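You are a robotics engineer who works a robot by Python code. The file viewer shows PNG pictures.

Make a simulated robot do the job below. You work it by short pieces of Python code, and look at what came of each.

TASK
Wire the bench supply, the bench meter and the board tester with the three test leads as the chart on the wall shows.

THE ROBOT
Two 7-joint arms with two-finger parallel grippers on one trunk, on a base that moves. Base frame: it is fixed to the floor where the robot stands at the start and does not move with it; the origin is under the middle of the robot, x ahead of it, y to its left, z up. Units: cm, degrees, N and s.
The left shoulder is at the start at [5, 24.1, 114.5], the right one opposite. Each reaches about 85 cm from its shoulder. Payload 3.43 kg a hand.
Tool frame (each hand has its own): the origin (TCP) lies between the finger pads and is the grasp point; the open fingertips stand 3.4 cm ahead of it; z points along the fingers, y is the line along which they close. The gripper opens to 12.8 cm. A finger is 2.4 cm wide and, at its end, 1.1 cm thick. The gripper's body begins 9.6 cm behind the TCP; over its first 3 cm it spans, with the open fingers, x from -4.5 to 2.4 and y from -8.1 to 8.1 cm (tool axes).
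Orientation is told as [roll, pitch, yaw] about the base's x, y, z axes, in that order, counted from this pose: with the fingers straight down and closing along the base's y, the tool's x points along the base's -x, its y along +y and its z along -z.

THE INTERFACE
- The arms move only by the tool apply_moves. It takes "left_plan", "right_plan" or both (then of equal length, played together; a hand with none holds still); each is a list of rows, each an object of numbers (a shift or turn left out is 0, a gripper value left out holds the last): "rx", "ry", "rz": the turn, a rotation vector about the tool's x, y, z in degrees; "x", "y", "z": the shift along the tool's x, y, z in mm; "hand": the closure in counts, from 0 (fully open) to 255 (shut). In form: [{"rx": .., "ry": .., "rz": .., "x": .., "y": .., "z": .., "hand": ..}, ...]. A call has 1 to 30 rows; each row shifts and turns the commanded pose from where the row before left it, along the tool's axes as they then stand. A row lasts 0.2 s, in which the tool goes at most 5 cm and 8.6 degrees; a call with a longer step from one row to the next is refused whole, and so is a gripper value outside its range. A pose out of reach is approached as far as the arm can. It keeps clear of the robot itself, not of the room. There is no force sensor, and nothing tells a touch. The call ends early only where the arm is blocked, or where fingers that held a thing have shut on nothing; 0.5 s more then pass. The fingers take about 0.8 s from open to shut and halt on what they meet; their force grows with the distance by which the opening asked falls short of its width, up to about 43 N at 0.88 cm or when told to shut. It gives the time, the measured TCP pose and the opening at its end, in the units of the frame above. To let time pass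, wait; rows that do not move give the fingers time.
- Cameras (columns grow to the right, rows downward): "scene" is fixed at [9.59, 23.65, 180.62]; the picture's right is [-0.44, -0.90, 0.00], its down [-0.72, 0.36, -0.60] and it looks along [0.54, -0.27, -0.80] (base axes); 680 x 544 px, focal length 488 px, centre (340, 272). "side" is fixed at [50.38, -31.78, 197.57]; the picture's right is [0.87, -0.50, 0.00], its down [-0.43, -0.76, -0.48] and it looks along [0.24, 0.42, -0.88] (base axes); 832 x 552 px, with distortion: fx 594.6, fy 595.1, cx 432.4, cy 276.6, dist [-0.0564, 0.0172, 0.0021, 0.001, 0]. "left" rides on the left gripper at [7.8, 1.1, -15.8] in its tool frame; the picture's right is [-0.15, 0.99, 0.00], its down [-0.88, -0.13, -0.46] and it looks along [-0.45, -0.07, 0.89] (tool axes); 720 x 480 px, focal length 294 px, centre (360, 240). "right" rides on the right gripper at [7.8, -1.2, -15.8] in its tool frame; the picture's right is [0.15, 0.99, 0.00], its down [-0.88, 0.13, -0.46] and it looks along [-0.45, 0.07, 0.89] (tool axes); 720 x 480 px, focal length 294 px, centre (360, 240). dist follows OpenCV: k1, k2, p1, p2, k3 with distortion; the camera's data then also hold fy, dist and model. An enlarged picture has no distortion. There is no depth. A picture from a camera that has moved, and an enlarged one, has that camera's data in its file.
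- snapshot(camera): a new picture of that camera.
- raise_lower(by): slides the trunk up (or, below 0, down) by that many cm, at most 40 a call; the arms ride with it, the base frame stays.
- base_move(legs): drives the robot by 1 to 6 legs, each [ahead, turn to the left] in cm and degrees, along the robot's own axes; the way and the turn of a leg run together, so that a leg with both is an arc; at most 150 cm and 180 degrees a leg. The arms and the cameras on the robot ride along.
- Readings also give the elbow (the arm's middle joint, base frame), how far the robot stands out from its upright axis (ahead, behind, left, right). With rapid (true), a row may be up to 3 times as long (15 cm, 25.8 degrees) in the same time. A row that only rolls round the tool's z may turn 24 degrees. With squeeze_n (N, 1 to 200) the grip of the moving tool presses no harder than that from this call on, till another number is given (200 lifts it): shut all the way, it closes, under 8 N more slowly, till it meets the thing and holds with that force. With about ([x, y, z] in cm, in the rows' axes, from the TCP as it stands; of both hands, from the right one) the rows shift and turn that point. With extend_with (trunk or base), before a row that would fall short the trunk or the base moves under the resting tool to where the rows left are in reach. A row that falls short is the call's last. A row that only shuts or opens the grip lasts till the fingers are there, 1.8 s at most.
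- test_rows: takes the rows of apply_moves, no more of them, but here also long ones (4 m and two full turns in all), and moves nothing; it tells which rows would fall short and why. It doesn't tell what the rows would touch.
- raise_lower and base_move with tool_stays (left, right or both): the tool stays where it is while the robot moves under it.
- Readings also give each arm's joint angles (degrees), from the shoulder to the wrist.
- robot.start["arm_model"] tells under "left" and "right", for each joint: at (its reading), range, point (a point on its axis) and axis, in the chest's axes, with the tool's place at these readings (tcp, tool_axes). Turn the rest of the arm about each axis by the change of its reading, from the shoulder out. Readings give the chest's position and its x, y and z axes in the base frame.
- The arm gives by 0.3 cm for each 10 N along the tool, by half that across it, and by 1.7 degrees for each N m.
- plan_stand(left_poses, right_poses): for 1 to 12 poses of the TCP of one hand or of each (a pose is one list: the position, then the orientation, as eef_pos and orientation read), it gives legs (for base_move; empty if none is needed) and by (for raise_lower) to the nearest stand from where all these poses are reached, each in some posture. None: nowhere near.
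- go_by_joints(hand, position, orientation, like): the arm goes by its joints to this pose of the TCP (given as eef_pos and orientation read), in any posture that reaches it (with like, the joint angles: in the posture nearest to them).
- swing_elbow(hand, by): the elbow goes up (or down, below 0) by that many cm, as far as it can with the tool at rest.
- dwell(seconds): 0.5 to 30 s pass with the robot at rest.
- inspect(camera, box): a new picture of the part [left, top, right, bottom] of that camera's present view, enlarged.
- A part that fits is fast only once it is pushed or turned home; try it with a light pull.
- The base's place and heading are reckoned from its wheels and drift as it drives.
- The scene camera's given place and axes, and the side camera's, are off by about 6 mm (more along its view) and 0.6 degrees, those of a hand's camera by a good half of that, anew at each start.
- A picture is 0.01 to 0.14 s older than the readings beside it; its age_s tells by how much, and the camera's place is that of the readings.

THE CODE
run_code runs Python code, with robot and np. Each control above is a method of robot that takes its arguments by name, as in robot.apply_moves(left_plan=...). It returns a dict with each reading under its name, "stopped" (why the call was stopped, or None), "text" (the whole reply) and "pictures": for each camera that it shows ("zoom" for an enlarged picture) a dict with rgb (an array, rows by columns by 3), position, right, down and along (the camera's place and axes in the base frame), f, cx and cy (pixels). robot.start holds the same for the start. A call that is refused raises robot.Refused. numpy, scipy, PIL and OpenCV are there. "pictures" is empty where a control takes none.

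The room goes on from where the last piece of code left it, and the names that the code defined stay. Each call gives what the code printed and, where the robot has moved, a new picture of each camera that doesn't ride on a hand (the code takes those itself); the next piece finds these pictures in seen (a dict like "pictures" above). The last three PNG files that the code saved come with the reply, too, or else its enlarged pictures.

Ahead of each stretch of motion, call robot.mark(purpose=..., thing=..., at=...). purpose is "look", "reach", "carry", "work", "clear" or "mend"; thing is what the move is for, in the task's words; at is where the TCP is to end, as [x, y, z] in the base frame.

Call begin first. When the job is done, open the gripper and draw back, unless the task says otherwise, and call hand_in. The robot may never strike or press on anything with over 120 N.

Request:
begin()

```text
The code runs in /workdir/runs/start0.
t: 0.0
left_eef_pos: [27.52, 25.21, 111.0]
left_orientation: [0.0, 0.0, 0.1]
left_gripper_width: 12.8
left_joint angles: [-5.9, 126.1, 40.6, 128.3, -42.7, 89.2, -126.7]
left_elbow: [8.41, 48.31, 133.79]
right_eef_pos: [30.05, -36.91, 110.96]
right_orientation: [0.0, 0.0, 0.0]
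right_gripper_width: 12.78
right_joint angles: [11.4, 118.6, 13.6, 119.0, -52.7, 96.8, -148.1]
right_elbow: [3.94, -51.08, 129.69]
trunk travel left (down, up): [-31.6, 8.5]
robot x, y, heading: [0.13, -0.12, -0.0]
stands out: [34.6, 28.0, 55.5, 58.5]
chest position: [0.04, 0.04, 114.61]
chest axes: [[1.0, 0.0, 0.0], [0.0, 1.0, 0.0], [0.0, 0.0, 1.0]]
at 0 s; pictures: scene, side
```

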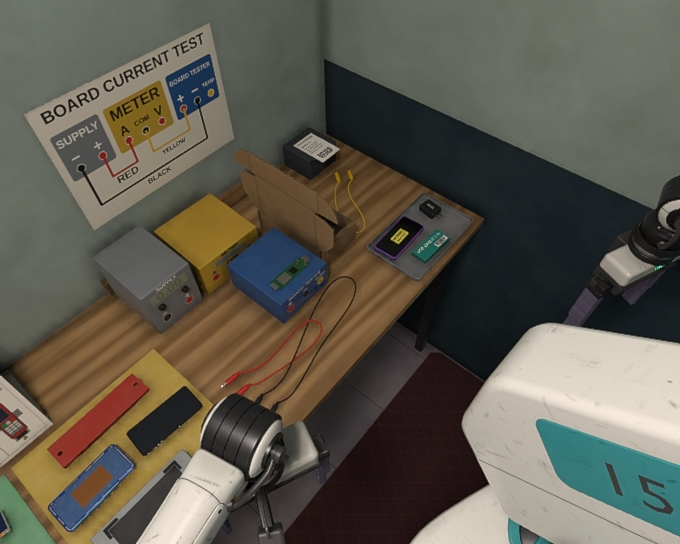

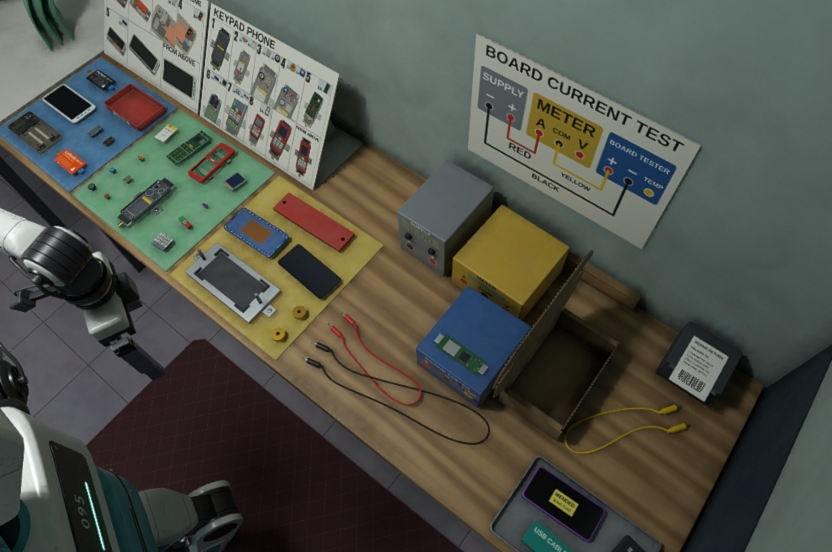

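```python
print(robot.start.keys())
print(robot.start['text'])
print(robot.start['arm_model'])
for k,v in robot.start['pictures'].items():
    print(k,{a:b for a,b in v.items() if a!='rgb'})
r=robot.inspect(camera='side',box=[450,20,720,260])
r2=robot.inspect(camera='scene',box=[130,230,350,350])
r3=robot.inspect(camera='side',box=[380,170,600,420])
print(r['text']); print({a:b for a,b in r['pictures']['zoom'].items() if a!='rgb'})
```

```text
dict_keys(['stopped', 'text', 't', 'left_eef_pos', 'left_orientation', 'left_gripper_width', 'left_joint angles', 'left_elbow', 'right_eef_pos', 'right_orientation', 'right_gripper_width', 'right_joint angles', 'right_elbow', 'trunk travel left (down, up)', 'robot x, y, heading', 'stands out', 'chest position', 'chest axes', 'pictures', 'arm_model'])
t: 0.0
left_eef_pos: [27.52, 25.21, 111.0]
left_orientation: [0.0, 0.0, 0.1]
left_gripper_width: 12.8
left_joint angles: [-5.9, 126.1, 40.6, 128.3, -42.7, 89.2, -126.7]
left_elbow: [8.41, 48.31, 133.79]
right_eef_pos: [30.05, -36.91, 110.96]
right_orientation: [0.0, 0.0, 0.0]
right_gripper_width: 12.78
right_joint angles: [11.4, 118.6, 13.6, 119.0, -52.7, 96.8, -148.1]
right_elbow: [3.94, -51.08, 129.69]
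trunk travel left (down, up): [-31.6, 8.5]
robot x, y, heading: [0.13, -0.12, -0.0]
stands out: [34.6, 28.0, 55.5, 58.5]
chest position: [0.04, 0.04, 114.61]
chest axes: [[1.0, 0.0, 0.0], [0.0, 1.0, 0.0], [0.0, 0.0, 1.0]]
{'left': {'at': [-5.9, 126.13, 40.6, 128.3, -42.66, 89.15, -126.68], 'range': [[-66.0, 170.0], [-23.0, 147.0], [-147.0, 147.0], [2.0, 144.0], [-164.0, 164.0], [-115.0, 115.0], [-172.0, 172.0]], 'point': [[5.0, 17.67, 0.0], [5.0, 24.11, 0.0], [5.56, 31.63, 5.45], [8.5, 48.38, 19.07], [15.33, 41.48, 20.4], [27.52, 25.12, 20.11], [27.53, 25.13, 14.61]], 'axis': [[0.0, -1.0, 0.0], [0.9947, 0.0, -0.1029], [-0.0607, -0.8076, -0.5866], [0.5842, 0.4477, -0.6769], [-0.5975, 0.8017, 0.0146], [0.8018, 0.5976, 0.0009], [-0.0009, -0.0004, 1.0]], 'slides': [False, False, False, False, False, False, False], 'tcp': [27.54, 25.13, -3.49], 'tool_axes': [[-1.0, -0.0002, -0.0009], [-0.0002, 1.0, 0.0004], [0.0009, 0.0004, -1.0]]}, 'right': {'at': [11.43, 118.58, 13.64, 118.99, -52.69, 96.82, -148.13], 'range': [[-66.0, 170.0], [-23.0, 147.0], [-147.0, 147.0], [2.0, 144.0], [-164.0, 164.0], [-115.0, 115.0], [-172.0, 172.0]], 'point': [[5.0, -17.68, 0.0], [5.0, -24.12, 0.0], [4.12, -32.28, 4.36], [3.89, -51.11, 15.33], [12.7, -47.51, 17.67], [29.9, -36.81, 20.09], [29.9, -36.81, 14.59]], 'axis': [[0.0, -1.0, 0.0], [-0.9802, 0.0, -0.1981], [-0.0948, -0.8782, 0.4689], [-0.4003, 0.4649, 0.7897], [0.8432, 0.5242, 0.1188], [-0.528, 0.8493, -0.0001], [0.0001, 0.0, -1.0]], 'slides': [False, False, False, False, False, False, False], 'tcp': [29.9, -36.81, -3.51], 'tool_axes': [[-1.0, 0.0, -0.0001], [0.0, 1.0, 0.0], [0.0001, 0.0, -1.0]]}}
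scene {'position': array([  9.59,  23.65, 180.62]), 'right': array([-0.4448, -0.8956,  0.    ]), 'down': array([-0.7178,  0.3565, -0.598 ]), 'along': array([ 0.5356, -0.266 , -0.8015]), 'f': 487.7, 'cx': 340.0, 'cy': 272.0, 'age_s': 0.097}
right {'position': array([ 22.15, -37.93, 126.81]), 'right': array([-0.1463,  0.9892,  0.0018]), 'down': array([0.8808, 0.1295, 0.4555]), 'along': array([ 0.4504,  0.0682, -0.8903]), 'f': 294.3, 'cx': 360.0, 'cy': 240.0, 'age_s': 0.021}
left {'position': array([ 19.87,  26.1 , 126.8 ]), 'right': array([1.472e-01, 9.892e-01, 9.000e-04]), 'down': array([ 0.8801, -0.1313,  0.4564]), 'along': array([ 0.4516, -0.0664, -0.8898]), 'f': 294.3, 'cx': 360.0, 'cy': 240.0, 'age_s': 0.048}
side {'position': array([ 50.38, -31.78, 197.57]), 'right': array([ 0.868 , -0.4966,  0.    ]), 'down': array([-0.4347, -0.7598, -0.4834]), 'along': array([ 0.2401,  0.4196, -0.8754]), 'f': 594.6, 'cx': 432.4, 'cy': 276.6, 'fy': 595.1, 'dist': array([-0.0564,  0.0172,  0.0021,  0.001 ,  0.    ]), 'model': 'radial', 'age_s': 0.09}
2.24 times; it has an f, cx and cy of its own
{'position': array([ 50.38, -31.78, 197.57]), 'right': array([ 0.868 , -0.4966,  0.    ]), 'down': array([-0.4347, -0.7598, -0.4834]), 'along': array([ 0.2401,  0.4196, -0.8754]), 'f': 1329.0, 'cx': 67.7, 'cy': 587.3, 'age_s': 0.09}
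at 0 s; pictures: 002_zoom.png, 003_zoom.png, 004_zoom.png
```

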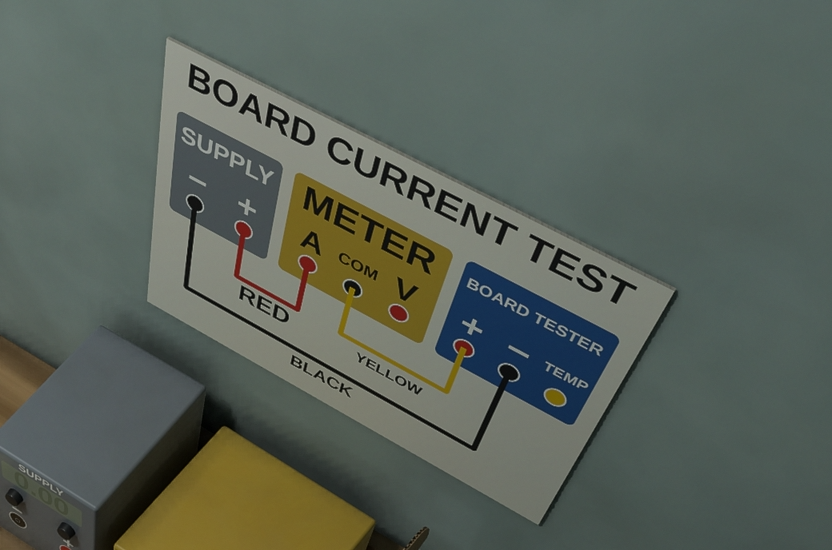

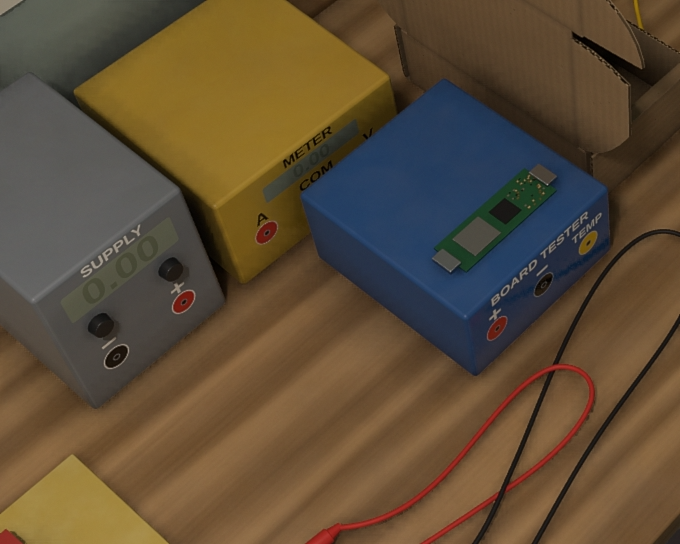

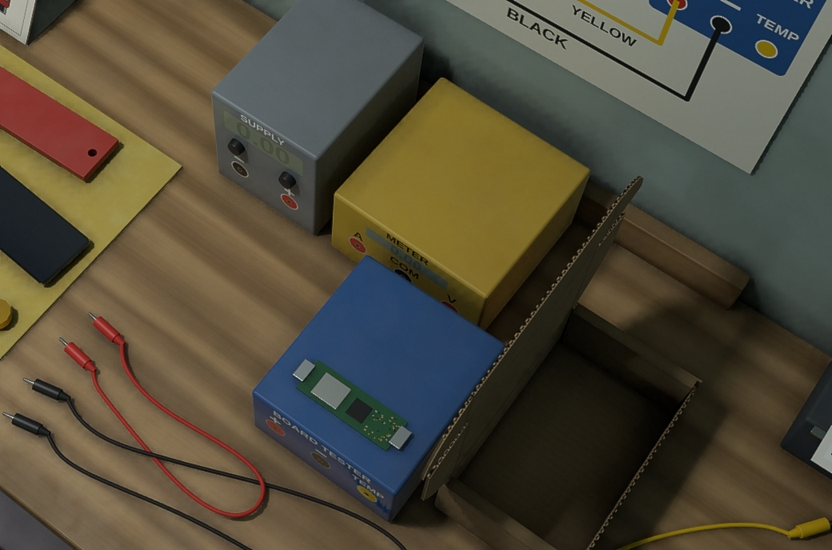

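```python
import cv2
from PIL import Image
def ray(p,u,v):
    if 'dist' in p:
        K=np.array([[p['f'],0,p['cx']],[0,p['fy'],p['cy']],[0,0,1.]])
        x,y=cv2.undistortPoints(np.array([[[u,v]]],float),K,np.array(p['dist']))[0,0]
    else:
        x=(u-p['cx'])/p['f'];y=(v-p['cy'])/p['f']
    d=np.array(p['along'])+x*np.array(p['right'])+y*np.array(p['down'])
    return np.array(p['position'],float),d/np.linalg.norm(d)
def tri(*rs):
    A=np.zeros((3,3));b=np.zeros(3)
    for o,d in rs:
        M=np.eye(3)-np.outer(d,d);A+=M;b+=M@o
    X=np.linalg.solve(A,b)
    return X,[round(float(np.linalg.norm(np.cross(X-o,d))),2) for o,d in rs]
def onz(p,u,v,z):
    o,d=ray(p,u,v);return o+d*(z-o[2])/d[2]
def proj(p,X):
    d=np.array(X,float)-p['position'];z=d@p['along']
    x,y=d@p['right']/z,d@p['down']/z
    if 'dist' in p:
        k1,k2,p1,p2,k3=p['dist'];r2=x*x+y*y;s=1+k1*r2+k2*r2*r2
        x,y=x*s+2*p1*x*y+p2*(r2+2*x*x),y*s+p1*(r2+2*y*y)+2*p2*x*y
    return np.array([p['cx']+p['f']*x,p['cy']+p.get('fy',p['f'])*y])
def zoom(c,b):
    return robot.inspect(camera=c,box=b)['pictures']['zoom']
np.set_printoptions(precision=2,suppress=True)
S0=robot.start['pictures']
zA=zoom('scene',[140,240,260,336])
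zB=zoom('side',[390,220,530,313])
zC=zoom('scene',[220,225,340,321])
```

```text
at 0 s; pictures: 005_zoom.png, 006_zoom.png, 007_zoom.png
```

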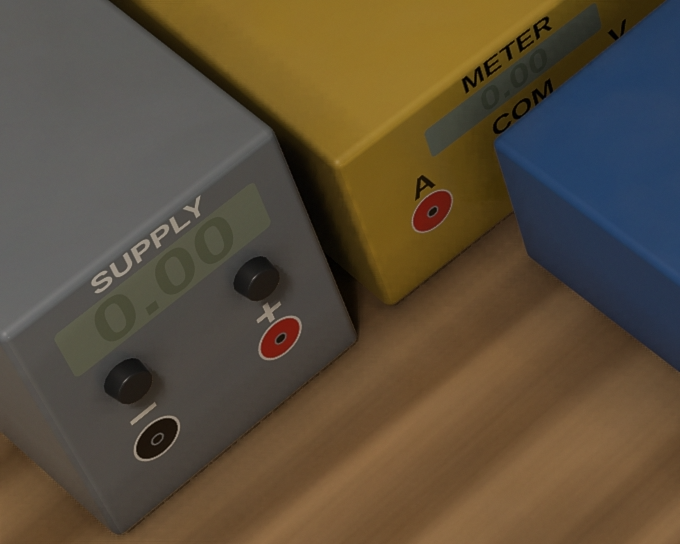

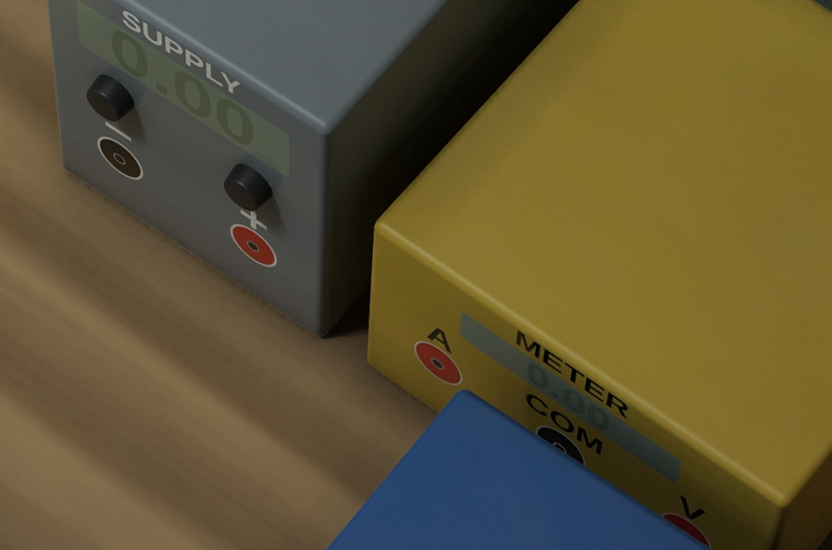

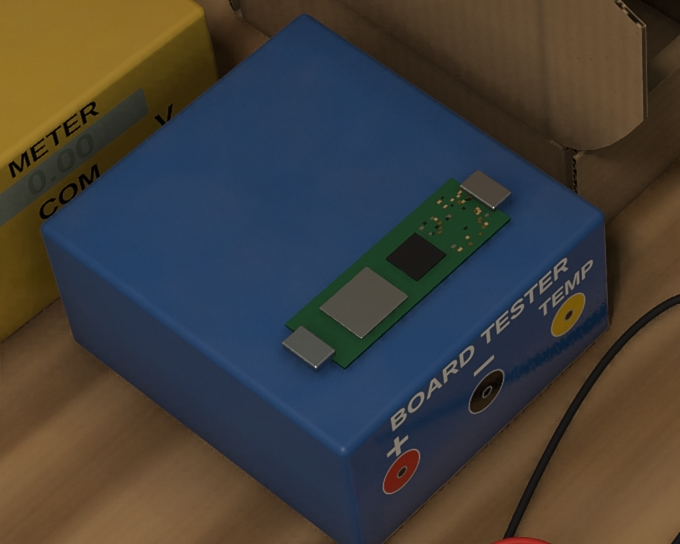

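```python
zD=zoom('side',[390,290,570,410])
zE=zoom('side',[280,295,420,388])
zF=zoom('scene',[195,345,310,437])
```

```text
at 0 s; pictures: 008_zoom.png, 009_zoom.png, 010_zoom.png
```

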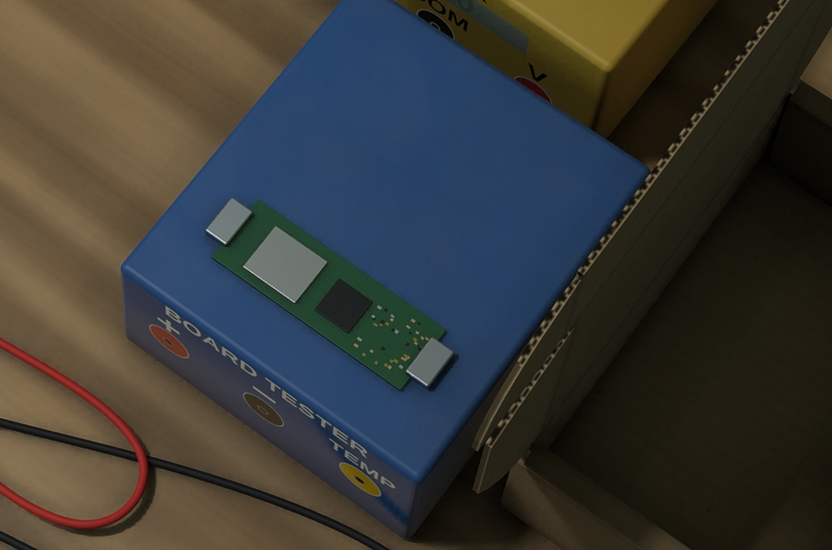

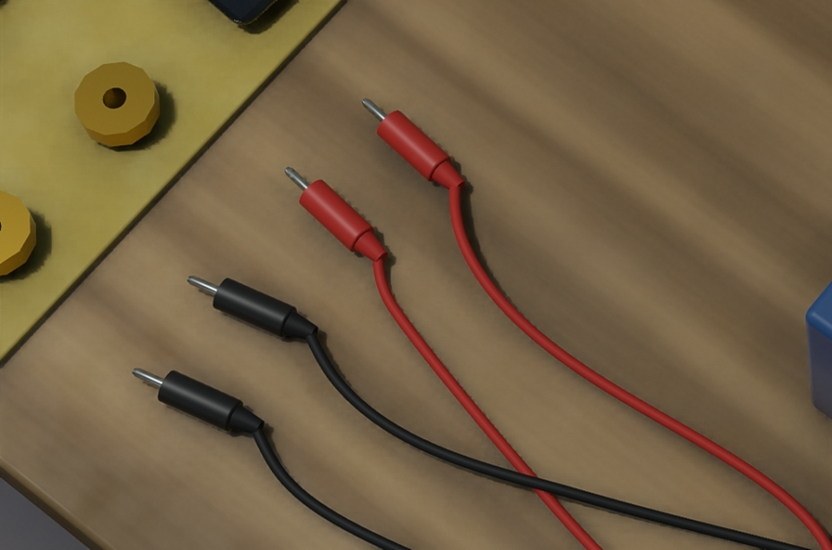

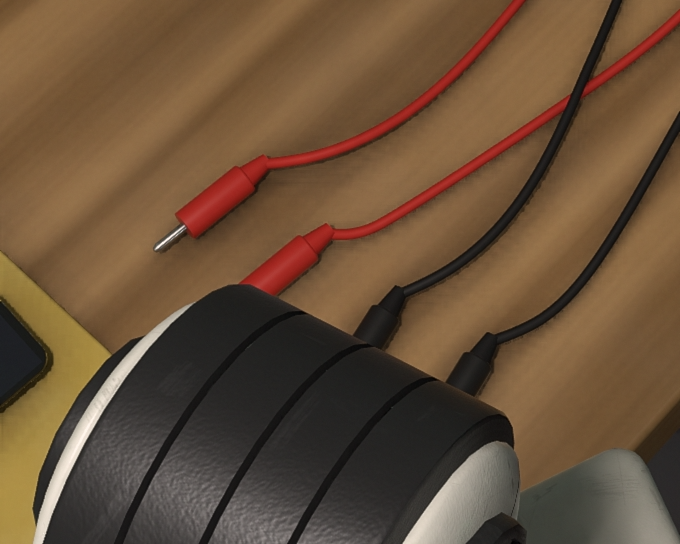

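```python
zG=zoom('side',[555,370,715,476])
zH=zoom('scene',[295,155,410,247])
Image.fromarray(zG['rgb']).save('zG.png');Image.fromarray(zH['rgb']).save('zH.png')
Image.fromarray(np.vstack([S0['left']['rgb'],S0['right']['rgb']])).save('hands.png')
```

```text
at 0 s; pictures: zG.png, zH.png, hands.png
```

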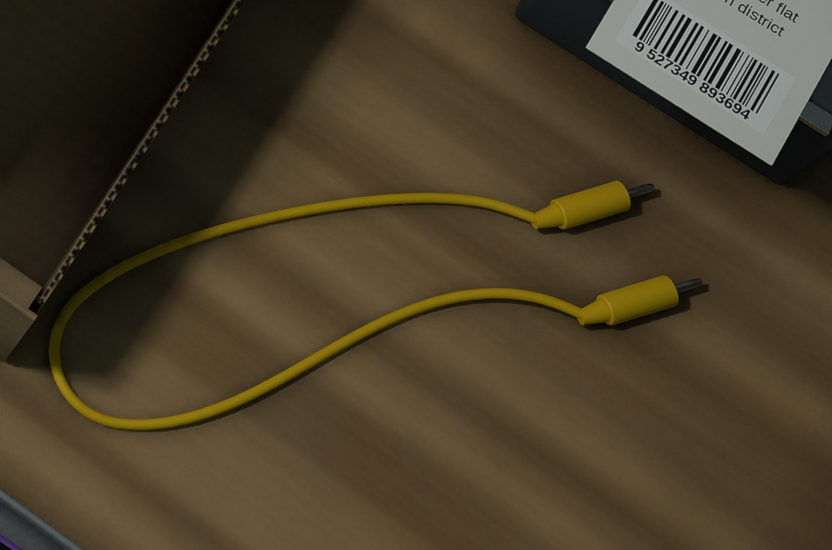

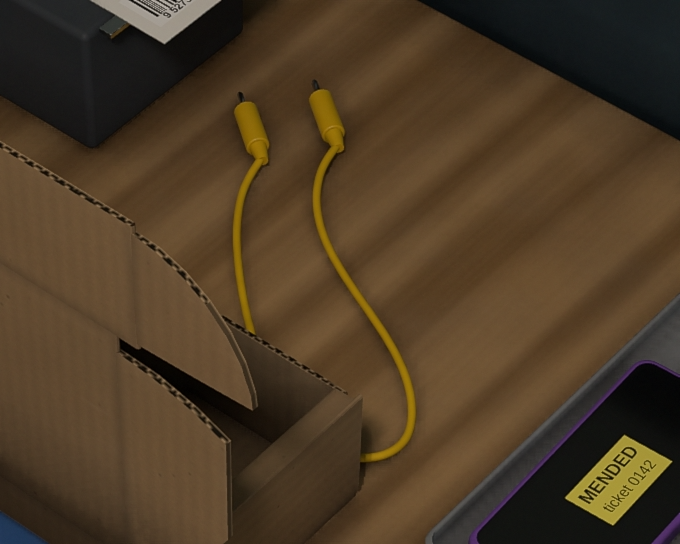

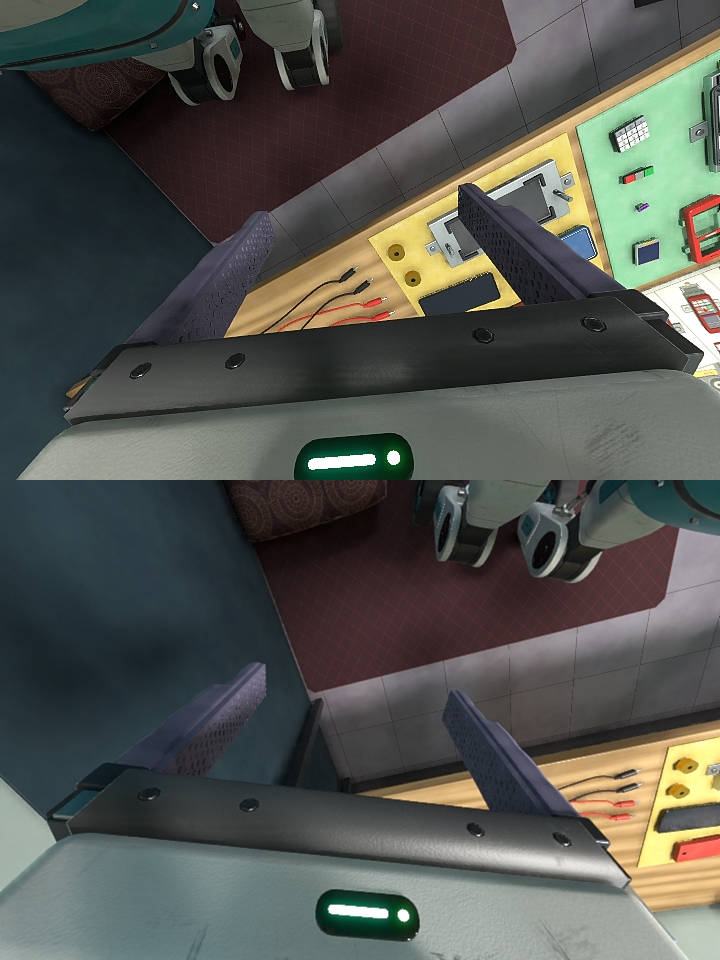

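```python
pts={
'sup-':((zA,157,439),(zB,120,158)),
'sup+':((zA,280,338),(zB,253,245)),
'metA':((zA,432,211),(zB,438,363)),
'sup top FR':((zA,272,133),(zB,326,133)),
'sup bot FR':((zA,357,341),(zB,323,337)),
'met top FL':((zA,339,164),(zB,378,226)),
'met bot FL':((zA,392,305),(zB,368,362)),
'tes top BL':((zA,497,143),(zB,463,391)),
'tes+':((zC,401,471),(zD,169,341)),
'tes-':((zC,487,391),(zD,263,409)),
'temp':((zC,568,315),(zD,360,479)),
'tes top FL':((zC,343,451),(zD,123,268)),
'tes top FR':((zC,604,213),(zD,416,482)),
'tes top BR':((zC,304,14),(zD,650,170)),
'tes bot FR':((zC,609,325),(zD,408,538)),
'r1tip':((zF,155,250),(zE,363,101)),
'r1end':((zF,268,162),(zE,461,182)),
'r2end':((zF,332,231),(zE,384,257)),
'b1end':((zF,400,288),(zE,316,331)),
'b2end':((zF,492,335),(zE,262,425)),
'y1tip':((zH,240,92),(zG,654,187)),
'y1end':((zH,262,163),(zG,533,221)),
'y2tip':((zH,315,80),(zG,702,282)),
'y2end':((zH,338,150),(zG,580,317)),
}
P={}
for k,(a,b) in pts.items():
    X,e=tri(ray(*a),ray(*b));P[k]=X;print(k,X,e)
```

```text
sup- [81.7  33.22 81.69] [0.12, 0.12]
sup+ [84.19 27.2  81.86] [0.13, 0.13]
metA [87.66 19.29 81.97] [0.17, 0.17]
sup top FR [85.5  24.29 92.95] [0.19, 0.19]
sup bot FR [85.7  24.34 77.69] [0.11, 0.11]
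met top FL [86.6  22.31 88.46] [0.15, 0.15]
met bot FL [86.55 22.35 78.09] [0.13, 0.13]
tes top BL [86.39 15.88 86.43] [0.14, 0.14]
tes+ [70.73  6.28 82.42] [0.09, 0.09]
tes- [72.75  1.42 82.55] [0.09, 0.09]
temp [74.83 -3.4  82.53] [0.12, 0.12]
tes top FL [69.89  8.76 86.83] [0.11, 0.11]
tes top FR [75.84 -5.79 87.22] [0.17, 0.17]
tes top BR [92.61  1.32 86.67] [0.2, 0.2]
tes bot FR [76.05 -5.86 78.74] [0.09, 0.09]
r1tip [60.93 27.58 78.53] [0.01, 0.01]
r1end [62.55 22.67 78.53] [0.12, 0.12]
r2end [58.8  21.42 78.47] [0.08, 0.08]
b1end [55.4  19.94 78.73] [0.06, 0.06]
b2end [52.18 17.58 78.82] [0.08, 0.08]
y1tip [112.62 -26.36  78.97] [0.37, 0.37]
y1end [107.51 -25.05  78.85] [0.31, 0.31]
y2tip [111.64 -30.23  79.05] [0.36, 0.36]
y2end [106.58 -28.93  78.91] [0.32, 0.32]
at 0 s; pictures: none, as the robot has not moved
```

```python
th=np.radians(22.5)
U=np.array([np.cos(th),np.sin(th),0]);V=np.array([-np.sin(th),np.cos(th),0]);Z=np.array([0,0,1.])
def toB(X): X=np.array(X,float);return np.array([X@U,X@V,X[2]])
def frB(u,v,z): return u*U+v*V+z*Z
for k in P: print(k,toB(P[k]))
def projN(p,X):
    d=X-p['position'];z=d@p['along']
    x,y=d@p['right']/z,d@p['down']/z
    if 'dist' in p:
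        k1,k2,p1,p2,k3=p['dist'];r2=x*x+y*y;s=1+k1*r2+k2*r2*r2
        x,y=x*s+2*p1*x*y+p2*(r2+2*x*x),y*s+p1*(r2+2*y*y)+2*p2*x*y
    return p['cx']+p['f']*x,p['cy']+p.get('fy',p['f'])*y
def ortho(p,z,u0=20,u1=120,v0=-100,v1=40,s=8):
    uu=np.linspace(u1,u0,int((u1-u0)*s));vv=np.linspace(v1,v0,int((v1-v0)*s))
    VV,UU=np.meshgrid(vv,uu)
    X=UU[...,None]*U+VV[...,None]*V+z*Z
    a,b=projN(p,X)
    im=cv2.remap(p['rgb'],a.astype('f4'),b.astype('f4'),cv2.INTER_LINEAR)
    im=np.clip(im*1.4,0,255).astype('u1')
    for u in range(int(np.ceil(u0/10))*10,int(u1)+1,10):
        y=int((u1-u)*s);cv2.line(im,(0,y),(im.shape[1],y),(255,255,255),1);cv2.putText(im,str(u),(2,y-2),0,.45,(0,255,255),1)
    for v in range(int(np.ceil(v0/10))*10,int(v1)+1,10):
        x=int((v1-v)*s);cv2.line(im,(x,0),(x,im.shape[0]),(255,255,255),1);cv2.putText(im,str(v),(x+2,14),0,.45,(0,255,255),1)
    return im
Image.fromarray(ortho(S0['side'],78)).save('o1.png')
zI=zoom('scene',[220,135,380,263]);zJ=zoom('side',[440,240,740,440])
Image.fromarray(zI['rgb']).save('zI.png');Image.fromarray(zJ['rgb']).save('zJ.png')
```

```text
sup- [88.19 -0.57 81.69]
sup+ [88.19 -7.09 81.86]
metA [ 88.37 -15.72  81.97]
sup top FR [ 88.29 -10.27  92.95]
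sup bot FR [ 88.49 -10.31  77.69]
met top FL [ 88.54 -12.53  88.46]
met bot FL [ 88.52 -12.47  78.09]
tes top BL [ 85.89 -18.39  86.43]
tes+ [ 67.75 -21.27  82.42]
tes- [ 67.76 -26.53  82.55]
temp [ 67.83 -31.78  82.53]
tes top FL [ 67.92 -18.65  86.83]
tes top FR [ 67.85 -34.37  87.22]
tes top BR [ 86.06 -34.22  86.67]
tes bot FR [ 68.02 -34.51  78.74]
r1tip [66.85  2.17 78.53]
r1end [66.46 -3.   78.53]
r2end [62.52 -2.71 78.47]
b1end [58.81 -2.78 78.73]
b2end [54.93 -3.72 78.82]
y1tip [ 93.96 -67.45  78.97]
y1end [ 89.74 -64.29  78.85]
y2tip [ 91.58 -70.65  79.05]
y2end [ 87.39 -67.51  78.91]
at 0 s; pictures: o1.png, zI.png, zJ.png
```

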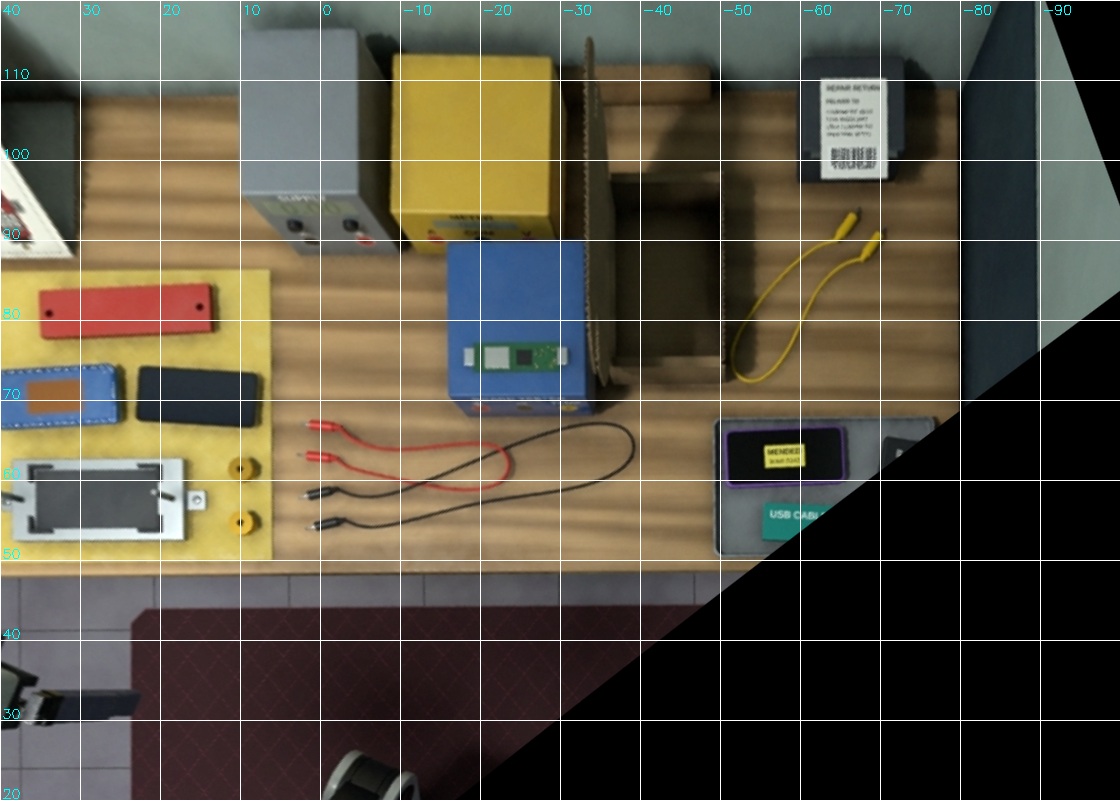

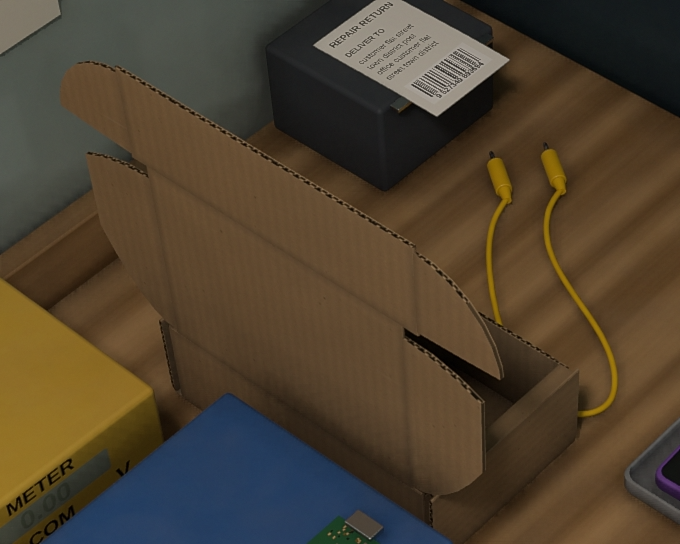

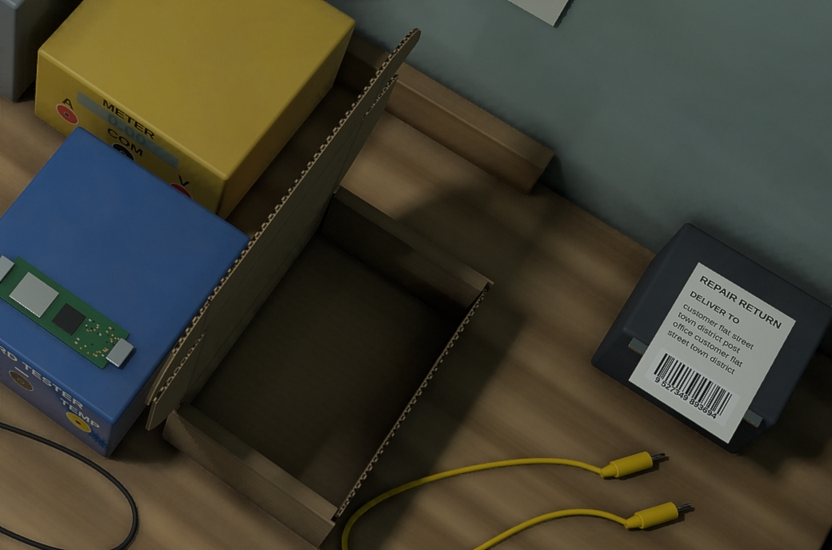

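```python
a=zoom('scene',[550,200,680,330]);b=zoom('side',[60,260,200,390]);c=zoom('scene',[220,410,350,544])
```

```text
at 0 s; pictures: 015_zoom.png, 016_zoom.png, 017_zoom.png
```

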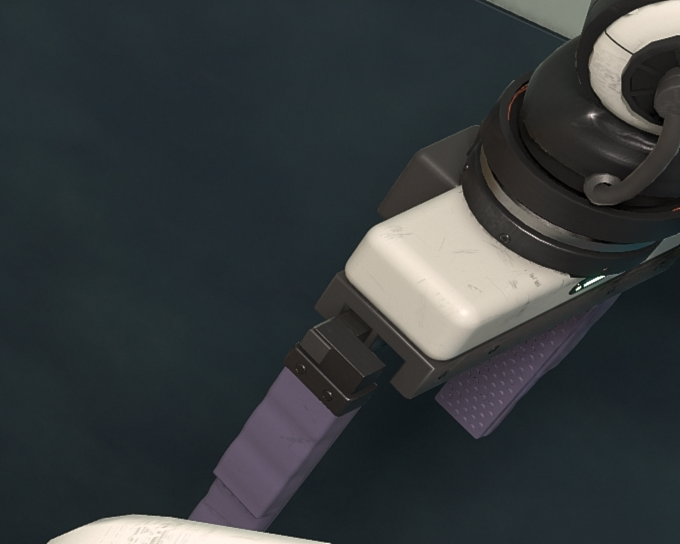

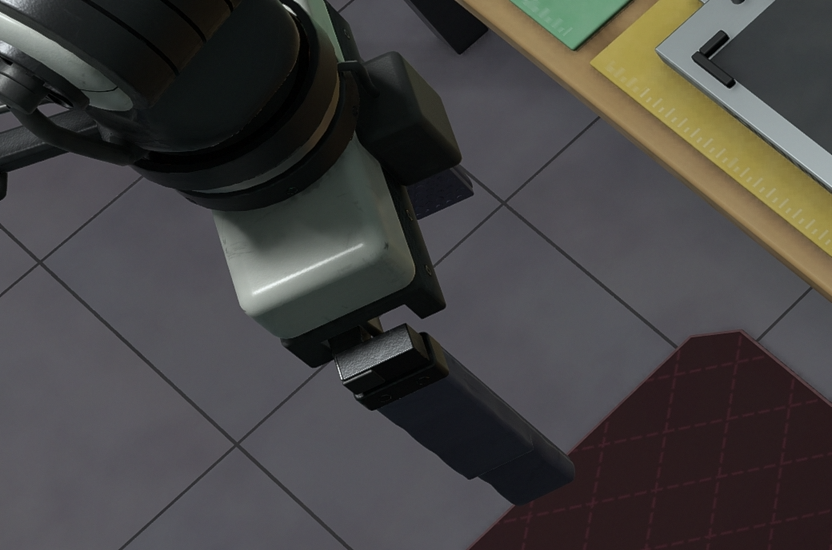

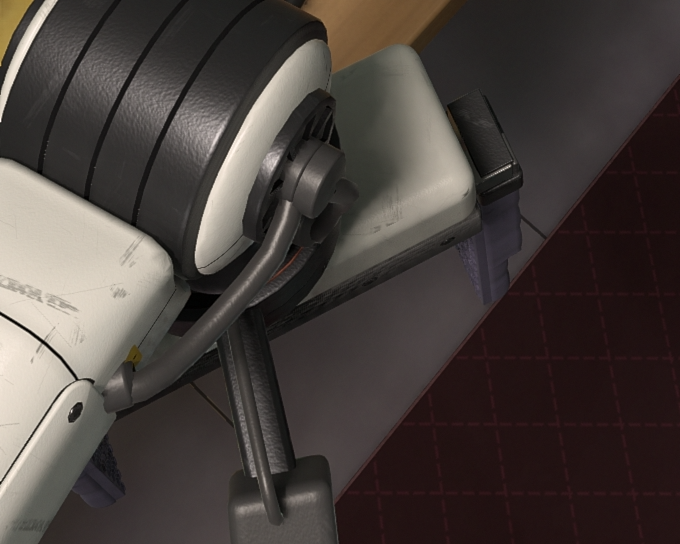

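```python
fa=zoom('right',[130,170,310,290]);fb=zoom('right',[410,200,590,320]);fc=zoom('side',[0,380,260,552])
```

```text
at 0 s; pictures: 018_zoom.png, 019_zoom.png, 020_zoom.png
```

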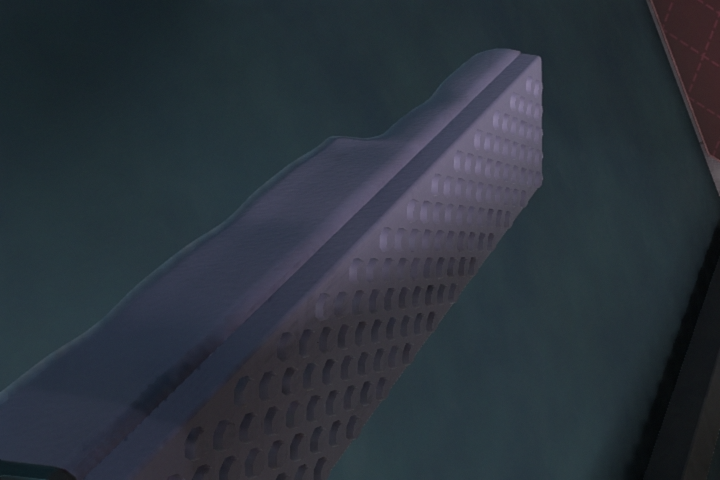

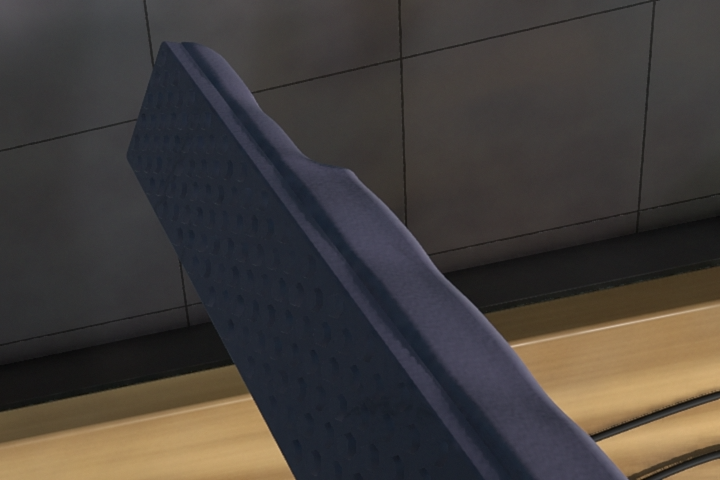

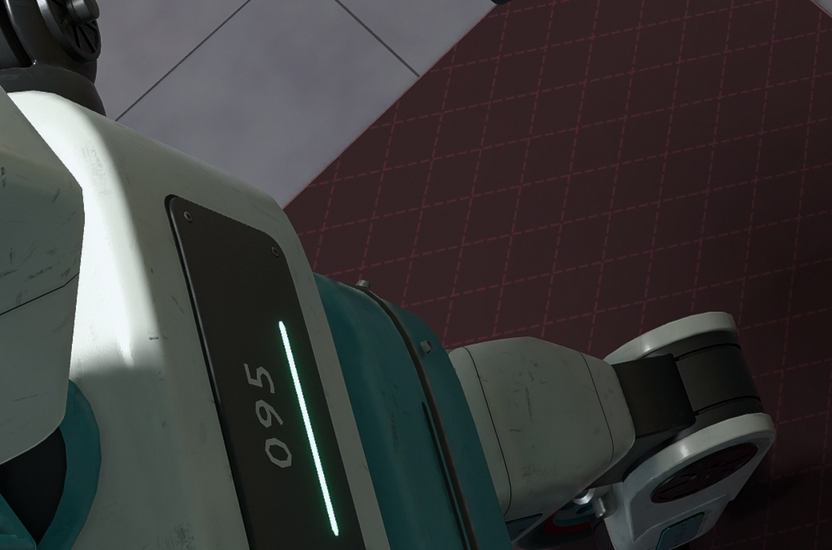

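```python
from scipy.spatial.transform import Rotation as Ro
from scipy.optimize import least_squares
R0=np.diag([-1.,1,-1])
def Rof(o): return Ro.from_euler('xyz',o,degrees=True).as_matrix()@R0
def oof(R): return Ro.from_matrix(R@R0.T).as_euler('xyz',degrees=True)
st=robot.start
def camtool(p,r,h):
    R=Rof(r[h+'_orientation']);t=np.array(r[h+'_eef_pos'])
    q=dict(p);q['position']=R.T@(p['position']-t)
    for k in('right','down','along'):q[k]=R.T@p[k]
    return q
np.set_printoptions(precision=3,suppress=True)
for h in('left','right'):
    q=camtool(S0[h],st,h);print(h,[q[k] for k in('position','right','down','along')])
def onplane(r,n,d0):
    o,d=r;n=np.array(n,float);return o+d*(d0-o@n)/(d@n)
qa=camtool(fa,st,'right');qb=camtool(fb,st,'right')
for uv in[(541,56),(520,52),(480,52),(380,136),(332,137),(200,236),(0,392)]: print(uv,onplane(ray(qa,*uv),[1,0,0],1.2))
for uv in[(163,42),(210,48),(310,160),(350,170),(620,470)]: print(uv,onplane(ray(qb,*uv),[1,0,0],1.2))
for q,uv in[(qa,(541,56)),(qa,(542,185)),(qb,(163,42)),(qb,(127,157))]:print(onplane(ray(q,*uv),[0,0,1],3.4))
for k,(a,b) in {'lid top front':((416,244),(205,303)),'lid flap front':((502,379),(147,402)),'lid back':((66,68),(419,30)),'box FR top':((579,370),(333,521)),'side flap f':((484,402),(150,428))}.items():
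    X,e=tri(ray(zI,*a),ray(zJ,*b));print(k,toB(X),e)
for uv in[(416,244),(116,66),(66,68),(502,379),(484,402),(484,470),(425,492),(150,175)]:
    print(uv,toB(onplane(ray(zI,*uv),V,-36)))
print(toB(onz(S0['side'],230,480,15)),toB(onz(S0['side'],243,515,12)))
```

```text
left [array([  7.648,   0.903, -15.8  ]), array([-0.149,  0.989, -0.001]), array([-0.88 , -0.133, -0.456]), array([-0.451, -0.067,  0.89 ])]
right [array([  7.9 ,  -1.02, -15.85]), array([ 0.146,  0.989, -0.002]), array([-0.881,  0.13 , -0.456]), array([-0.45 ,  0.068,  0.89 ])]
(541, 56) [ 1.2   -6.604  4.004]
(520, 52) [ 1.2   -6.978  4.059]
(480, 52) [ 1.2   -7.563  3.765]
(380, 136) [ 1.2   -7.584 -0.368]
(332, 137) [ 1.2   -8.125 -0.623]
(200, 236) [ 1.2   -8.179 -3.844]
(0, 392) [ 1.2   -8.175 -7.086]
(163, 42) [1.2   6.595 3.921]
(210, 48) [1.2   7.48  3.955]
(310, 160) [ 1.2    7.58  -0.451]
(350, 170) [ 1.2    8.122 -0.617]
(620, 470) [ 1.2    8.115 -6.973]
[ 1.404 -6.434  3.4  ]
[-0.946 -6.414  3.4  ]
[1.377 6.394 3.4  ]
[-0.905  6.384  3.4  ]
lid top front [ 71.904 -36.843 106.072] [0.31, 0.31]
lid flap front [ 66.453 -36.968  99.89 ] [0.09, 0.09]
lid back [ 99.257 -36.763 102.541] [0.42, 0.42]
box FR top [ 71.947 -50.364  85.683] [0.06, 0.06]
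side flap f [ 67.089 -37.401  96.637] [0.97, 0.97]
(416, 244) [ 71.432 -36.    107.202]
(116, 66) [ 93.848 -36.    106.377]
(66, 68) [ 98.645 -36.    103.655]
(502, 379) [ 65.703 -36.    101.296]
(484, 402) [ 66.978 -36.     98.581]
(484, 470) [ 67.054 -36.     92.922]
(425, 492) [ 71.706 -36.     87.264]
(150, 175) [ 92.581 -36.     99.212]
[22.544 18.52  15.   ] [17.79   9.244 12.   ]
at 0 s; pictures: none, as the robot has not moved
```

```python
for k,(a,b) in {'knobL face':((131,386),(106,103)),'knobR face':((260,283),(244,192))}.items():
    X,e=tri(ray(zA,*a),ray(zB,*b));print(k,toB(X),e)
for uv in [(363,101),(387,123),(439,165),(461,182),(397,110),(377,134)]: print(uv,toB(onz(zE,*uv,78.6)))
for z in (85,92,100,110): print(z,onz(fc,420,330,z),onz(fc,480,480,z),onz(fc,330,320,z))
k1=zoom('side',[398,222,446,272]);k2=zoom('scene',[150,278,205,326]);k3=zoom('side',[322,305,368,345])
```

```text
knobL face [87.649 -0.541 86.347] [0.16, 0.16]
knobR face [87.658 -7.09  86.494] [0.15, 0.15]
(363, 101) [66.813  2.13  78.6  ]
(387, 123) [66.684  0.809 78.6  ]
(439, 165) [66.581 -1.869 78.6  ]
(461, 182) [66.561 -2.971 78.6  ]
(397, 110) [67.314  0.872 78.6  ]
(377, 134) [66.117  0.802 78.6  ]
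85 [11.018 11.988 85.   ] [11.719  2.12  85.   ] [ 6.509 15.225 85.   ]
92 [13.465  9.267 92.   ] [14.124  0.012 92.   ] [ 9.237 12.302 92.   ]
100 [ 16.263   6.156 100.   ] [ 16.871  -2.397 100.   ] [ 12.355   8.961 100.   ]
110 [ 19.759   2.268 110.   ] [ 20.305  -5.409 110.   ] [ 16.252   4.786 110.   ]
at 0 s; pictures: 021_zoom.png, 022_zoom.png, 023_zoom.png
```

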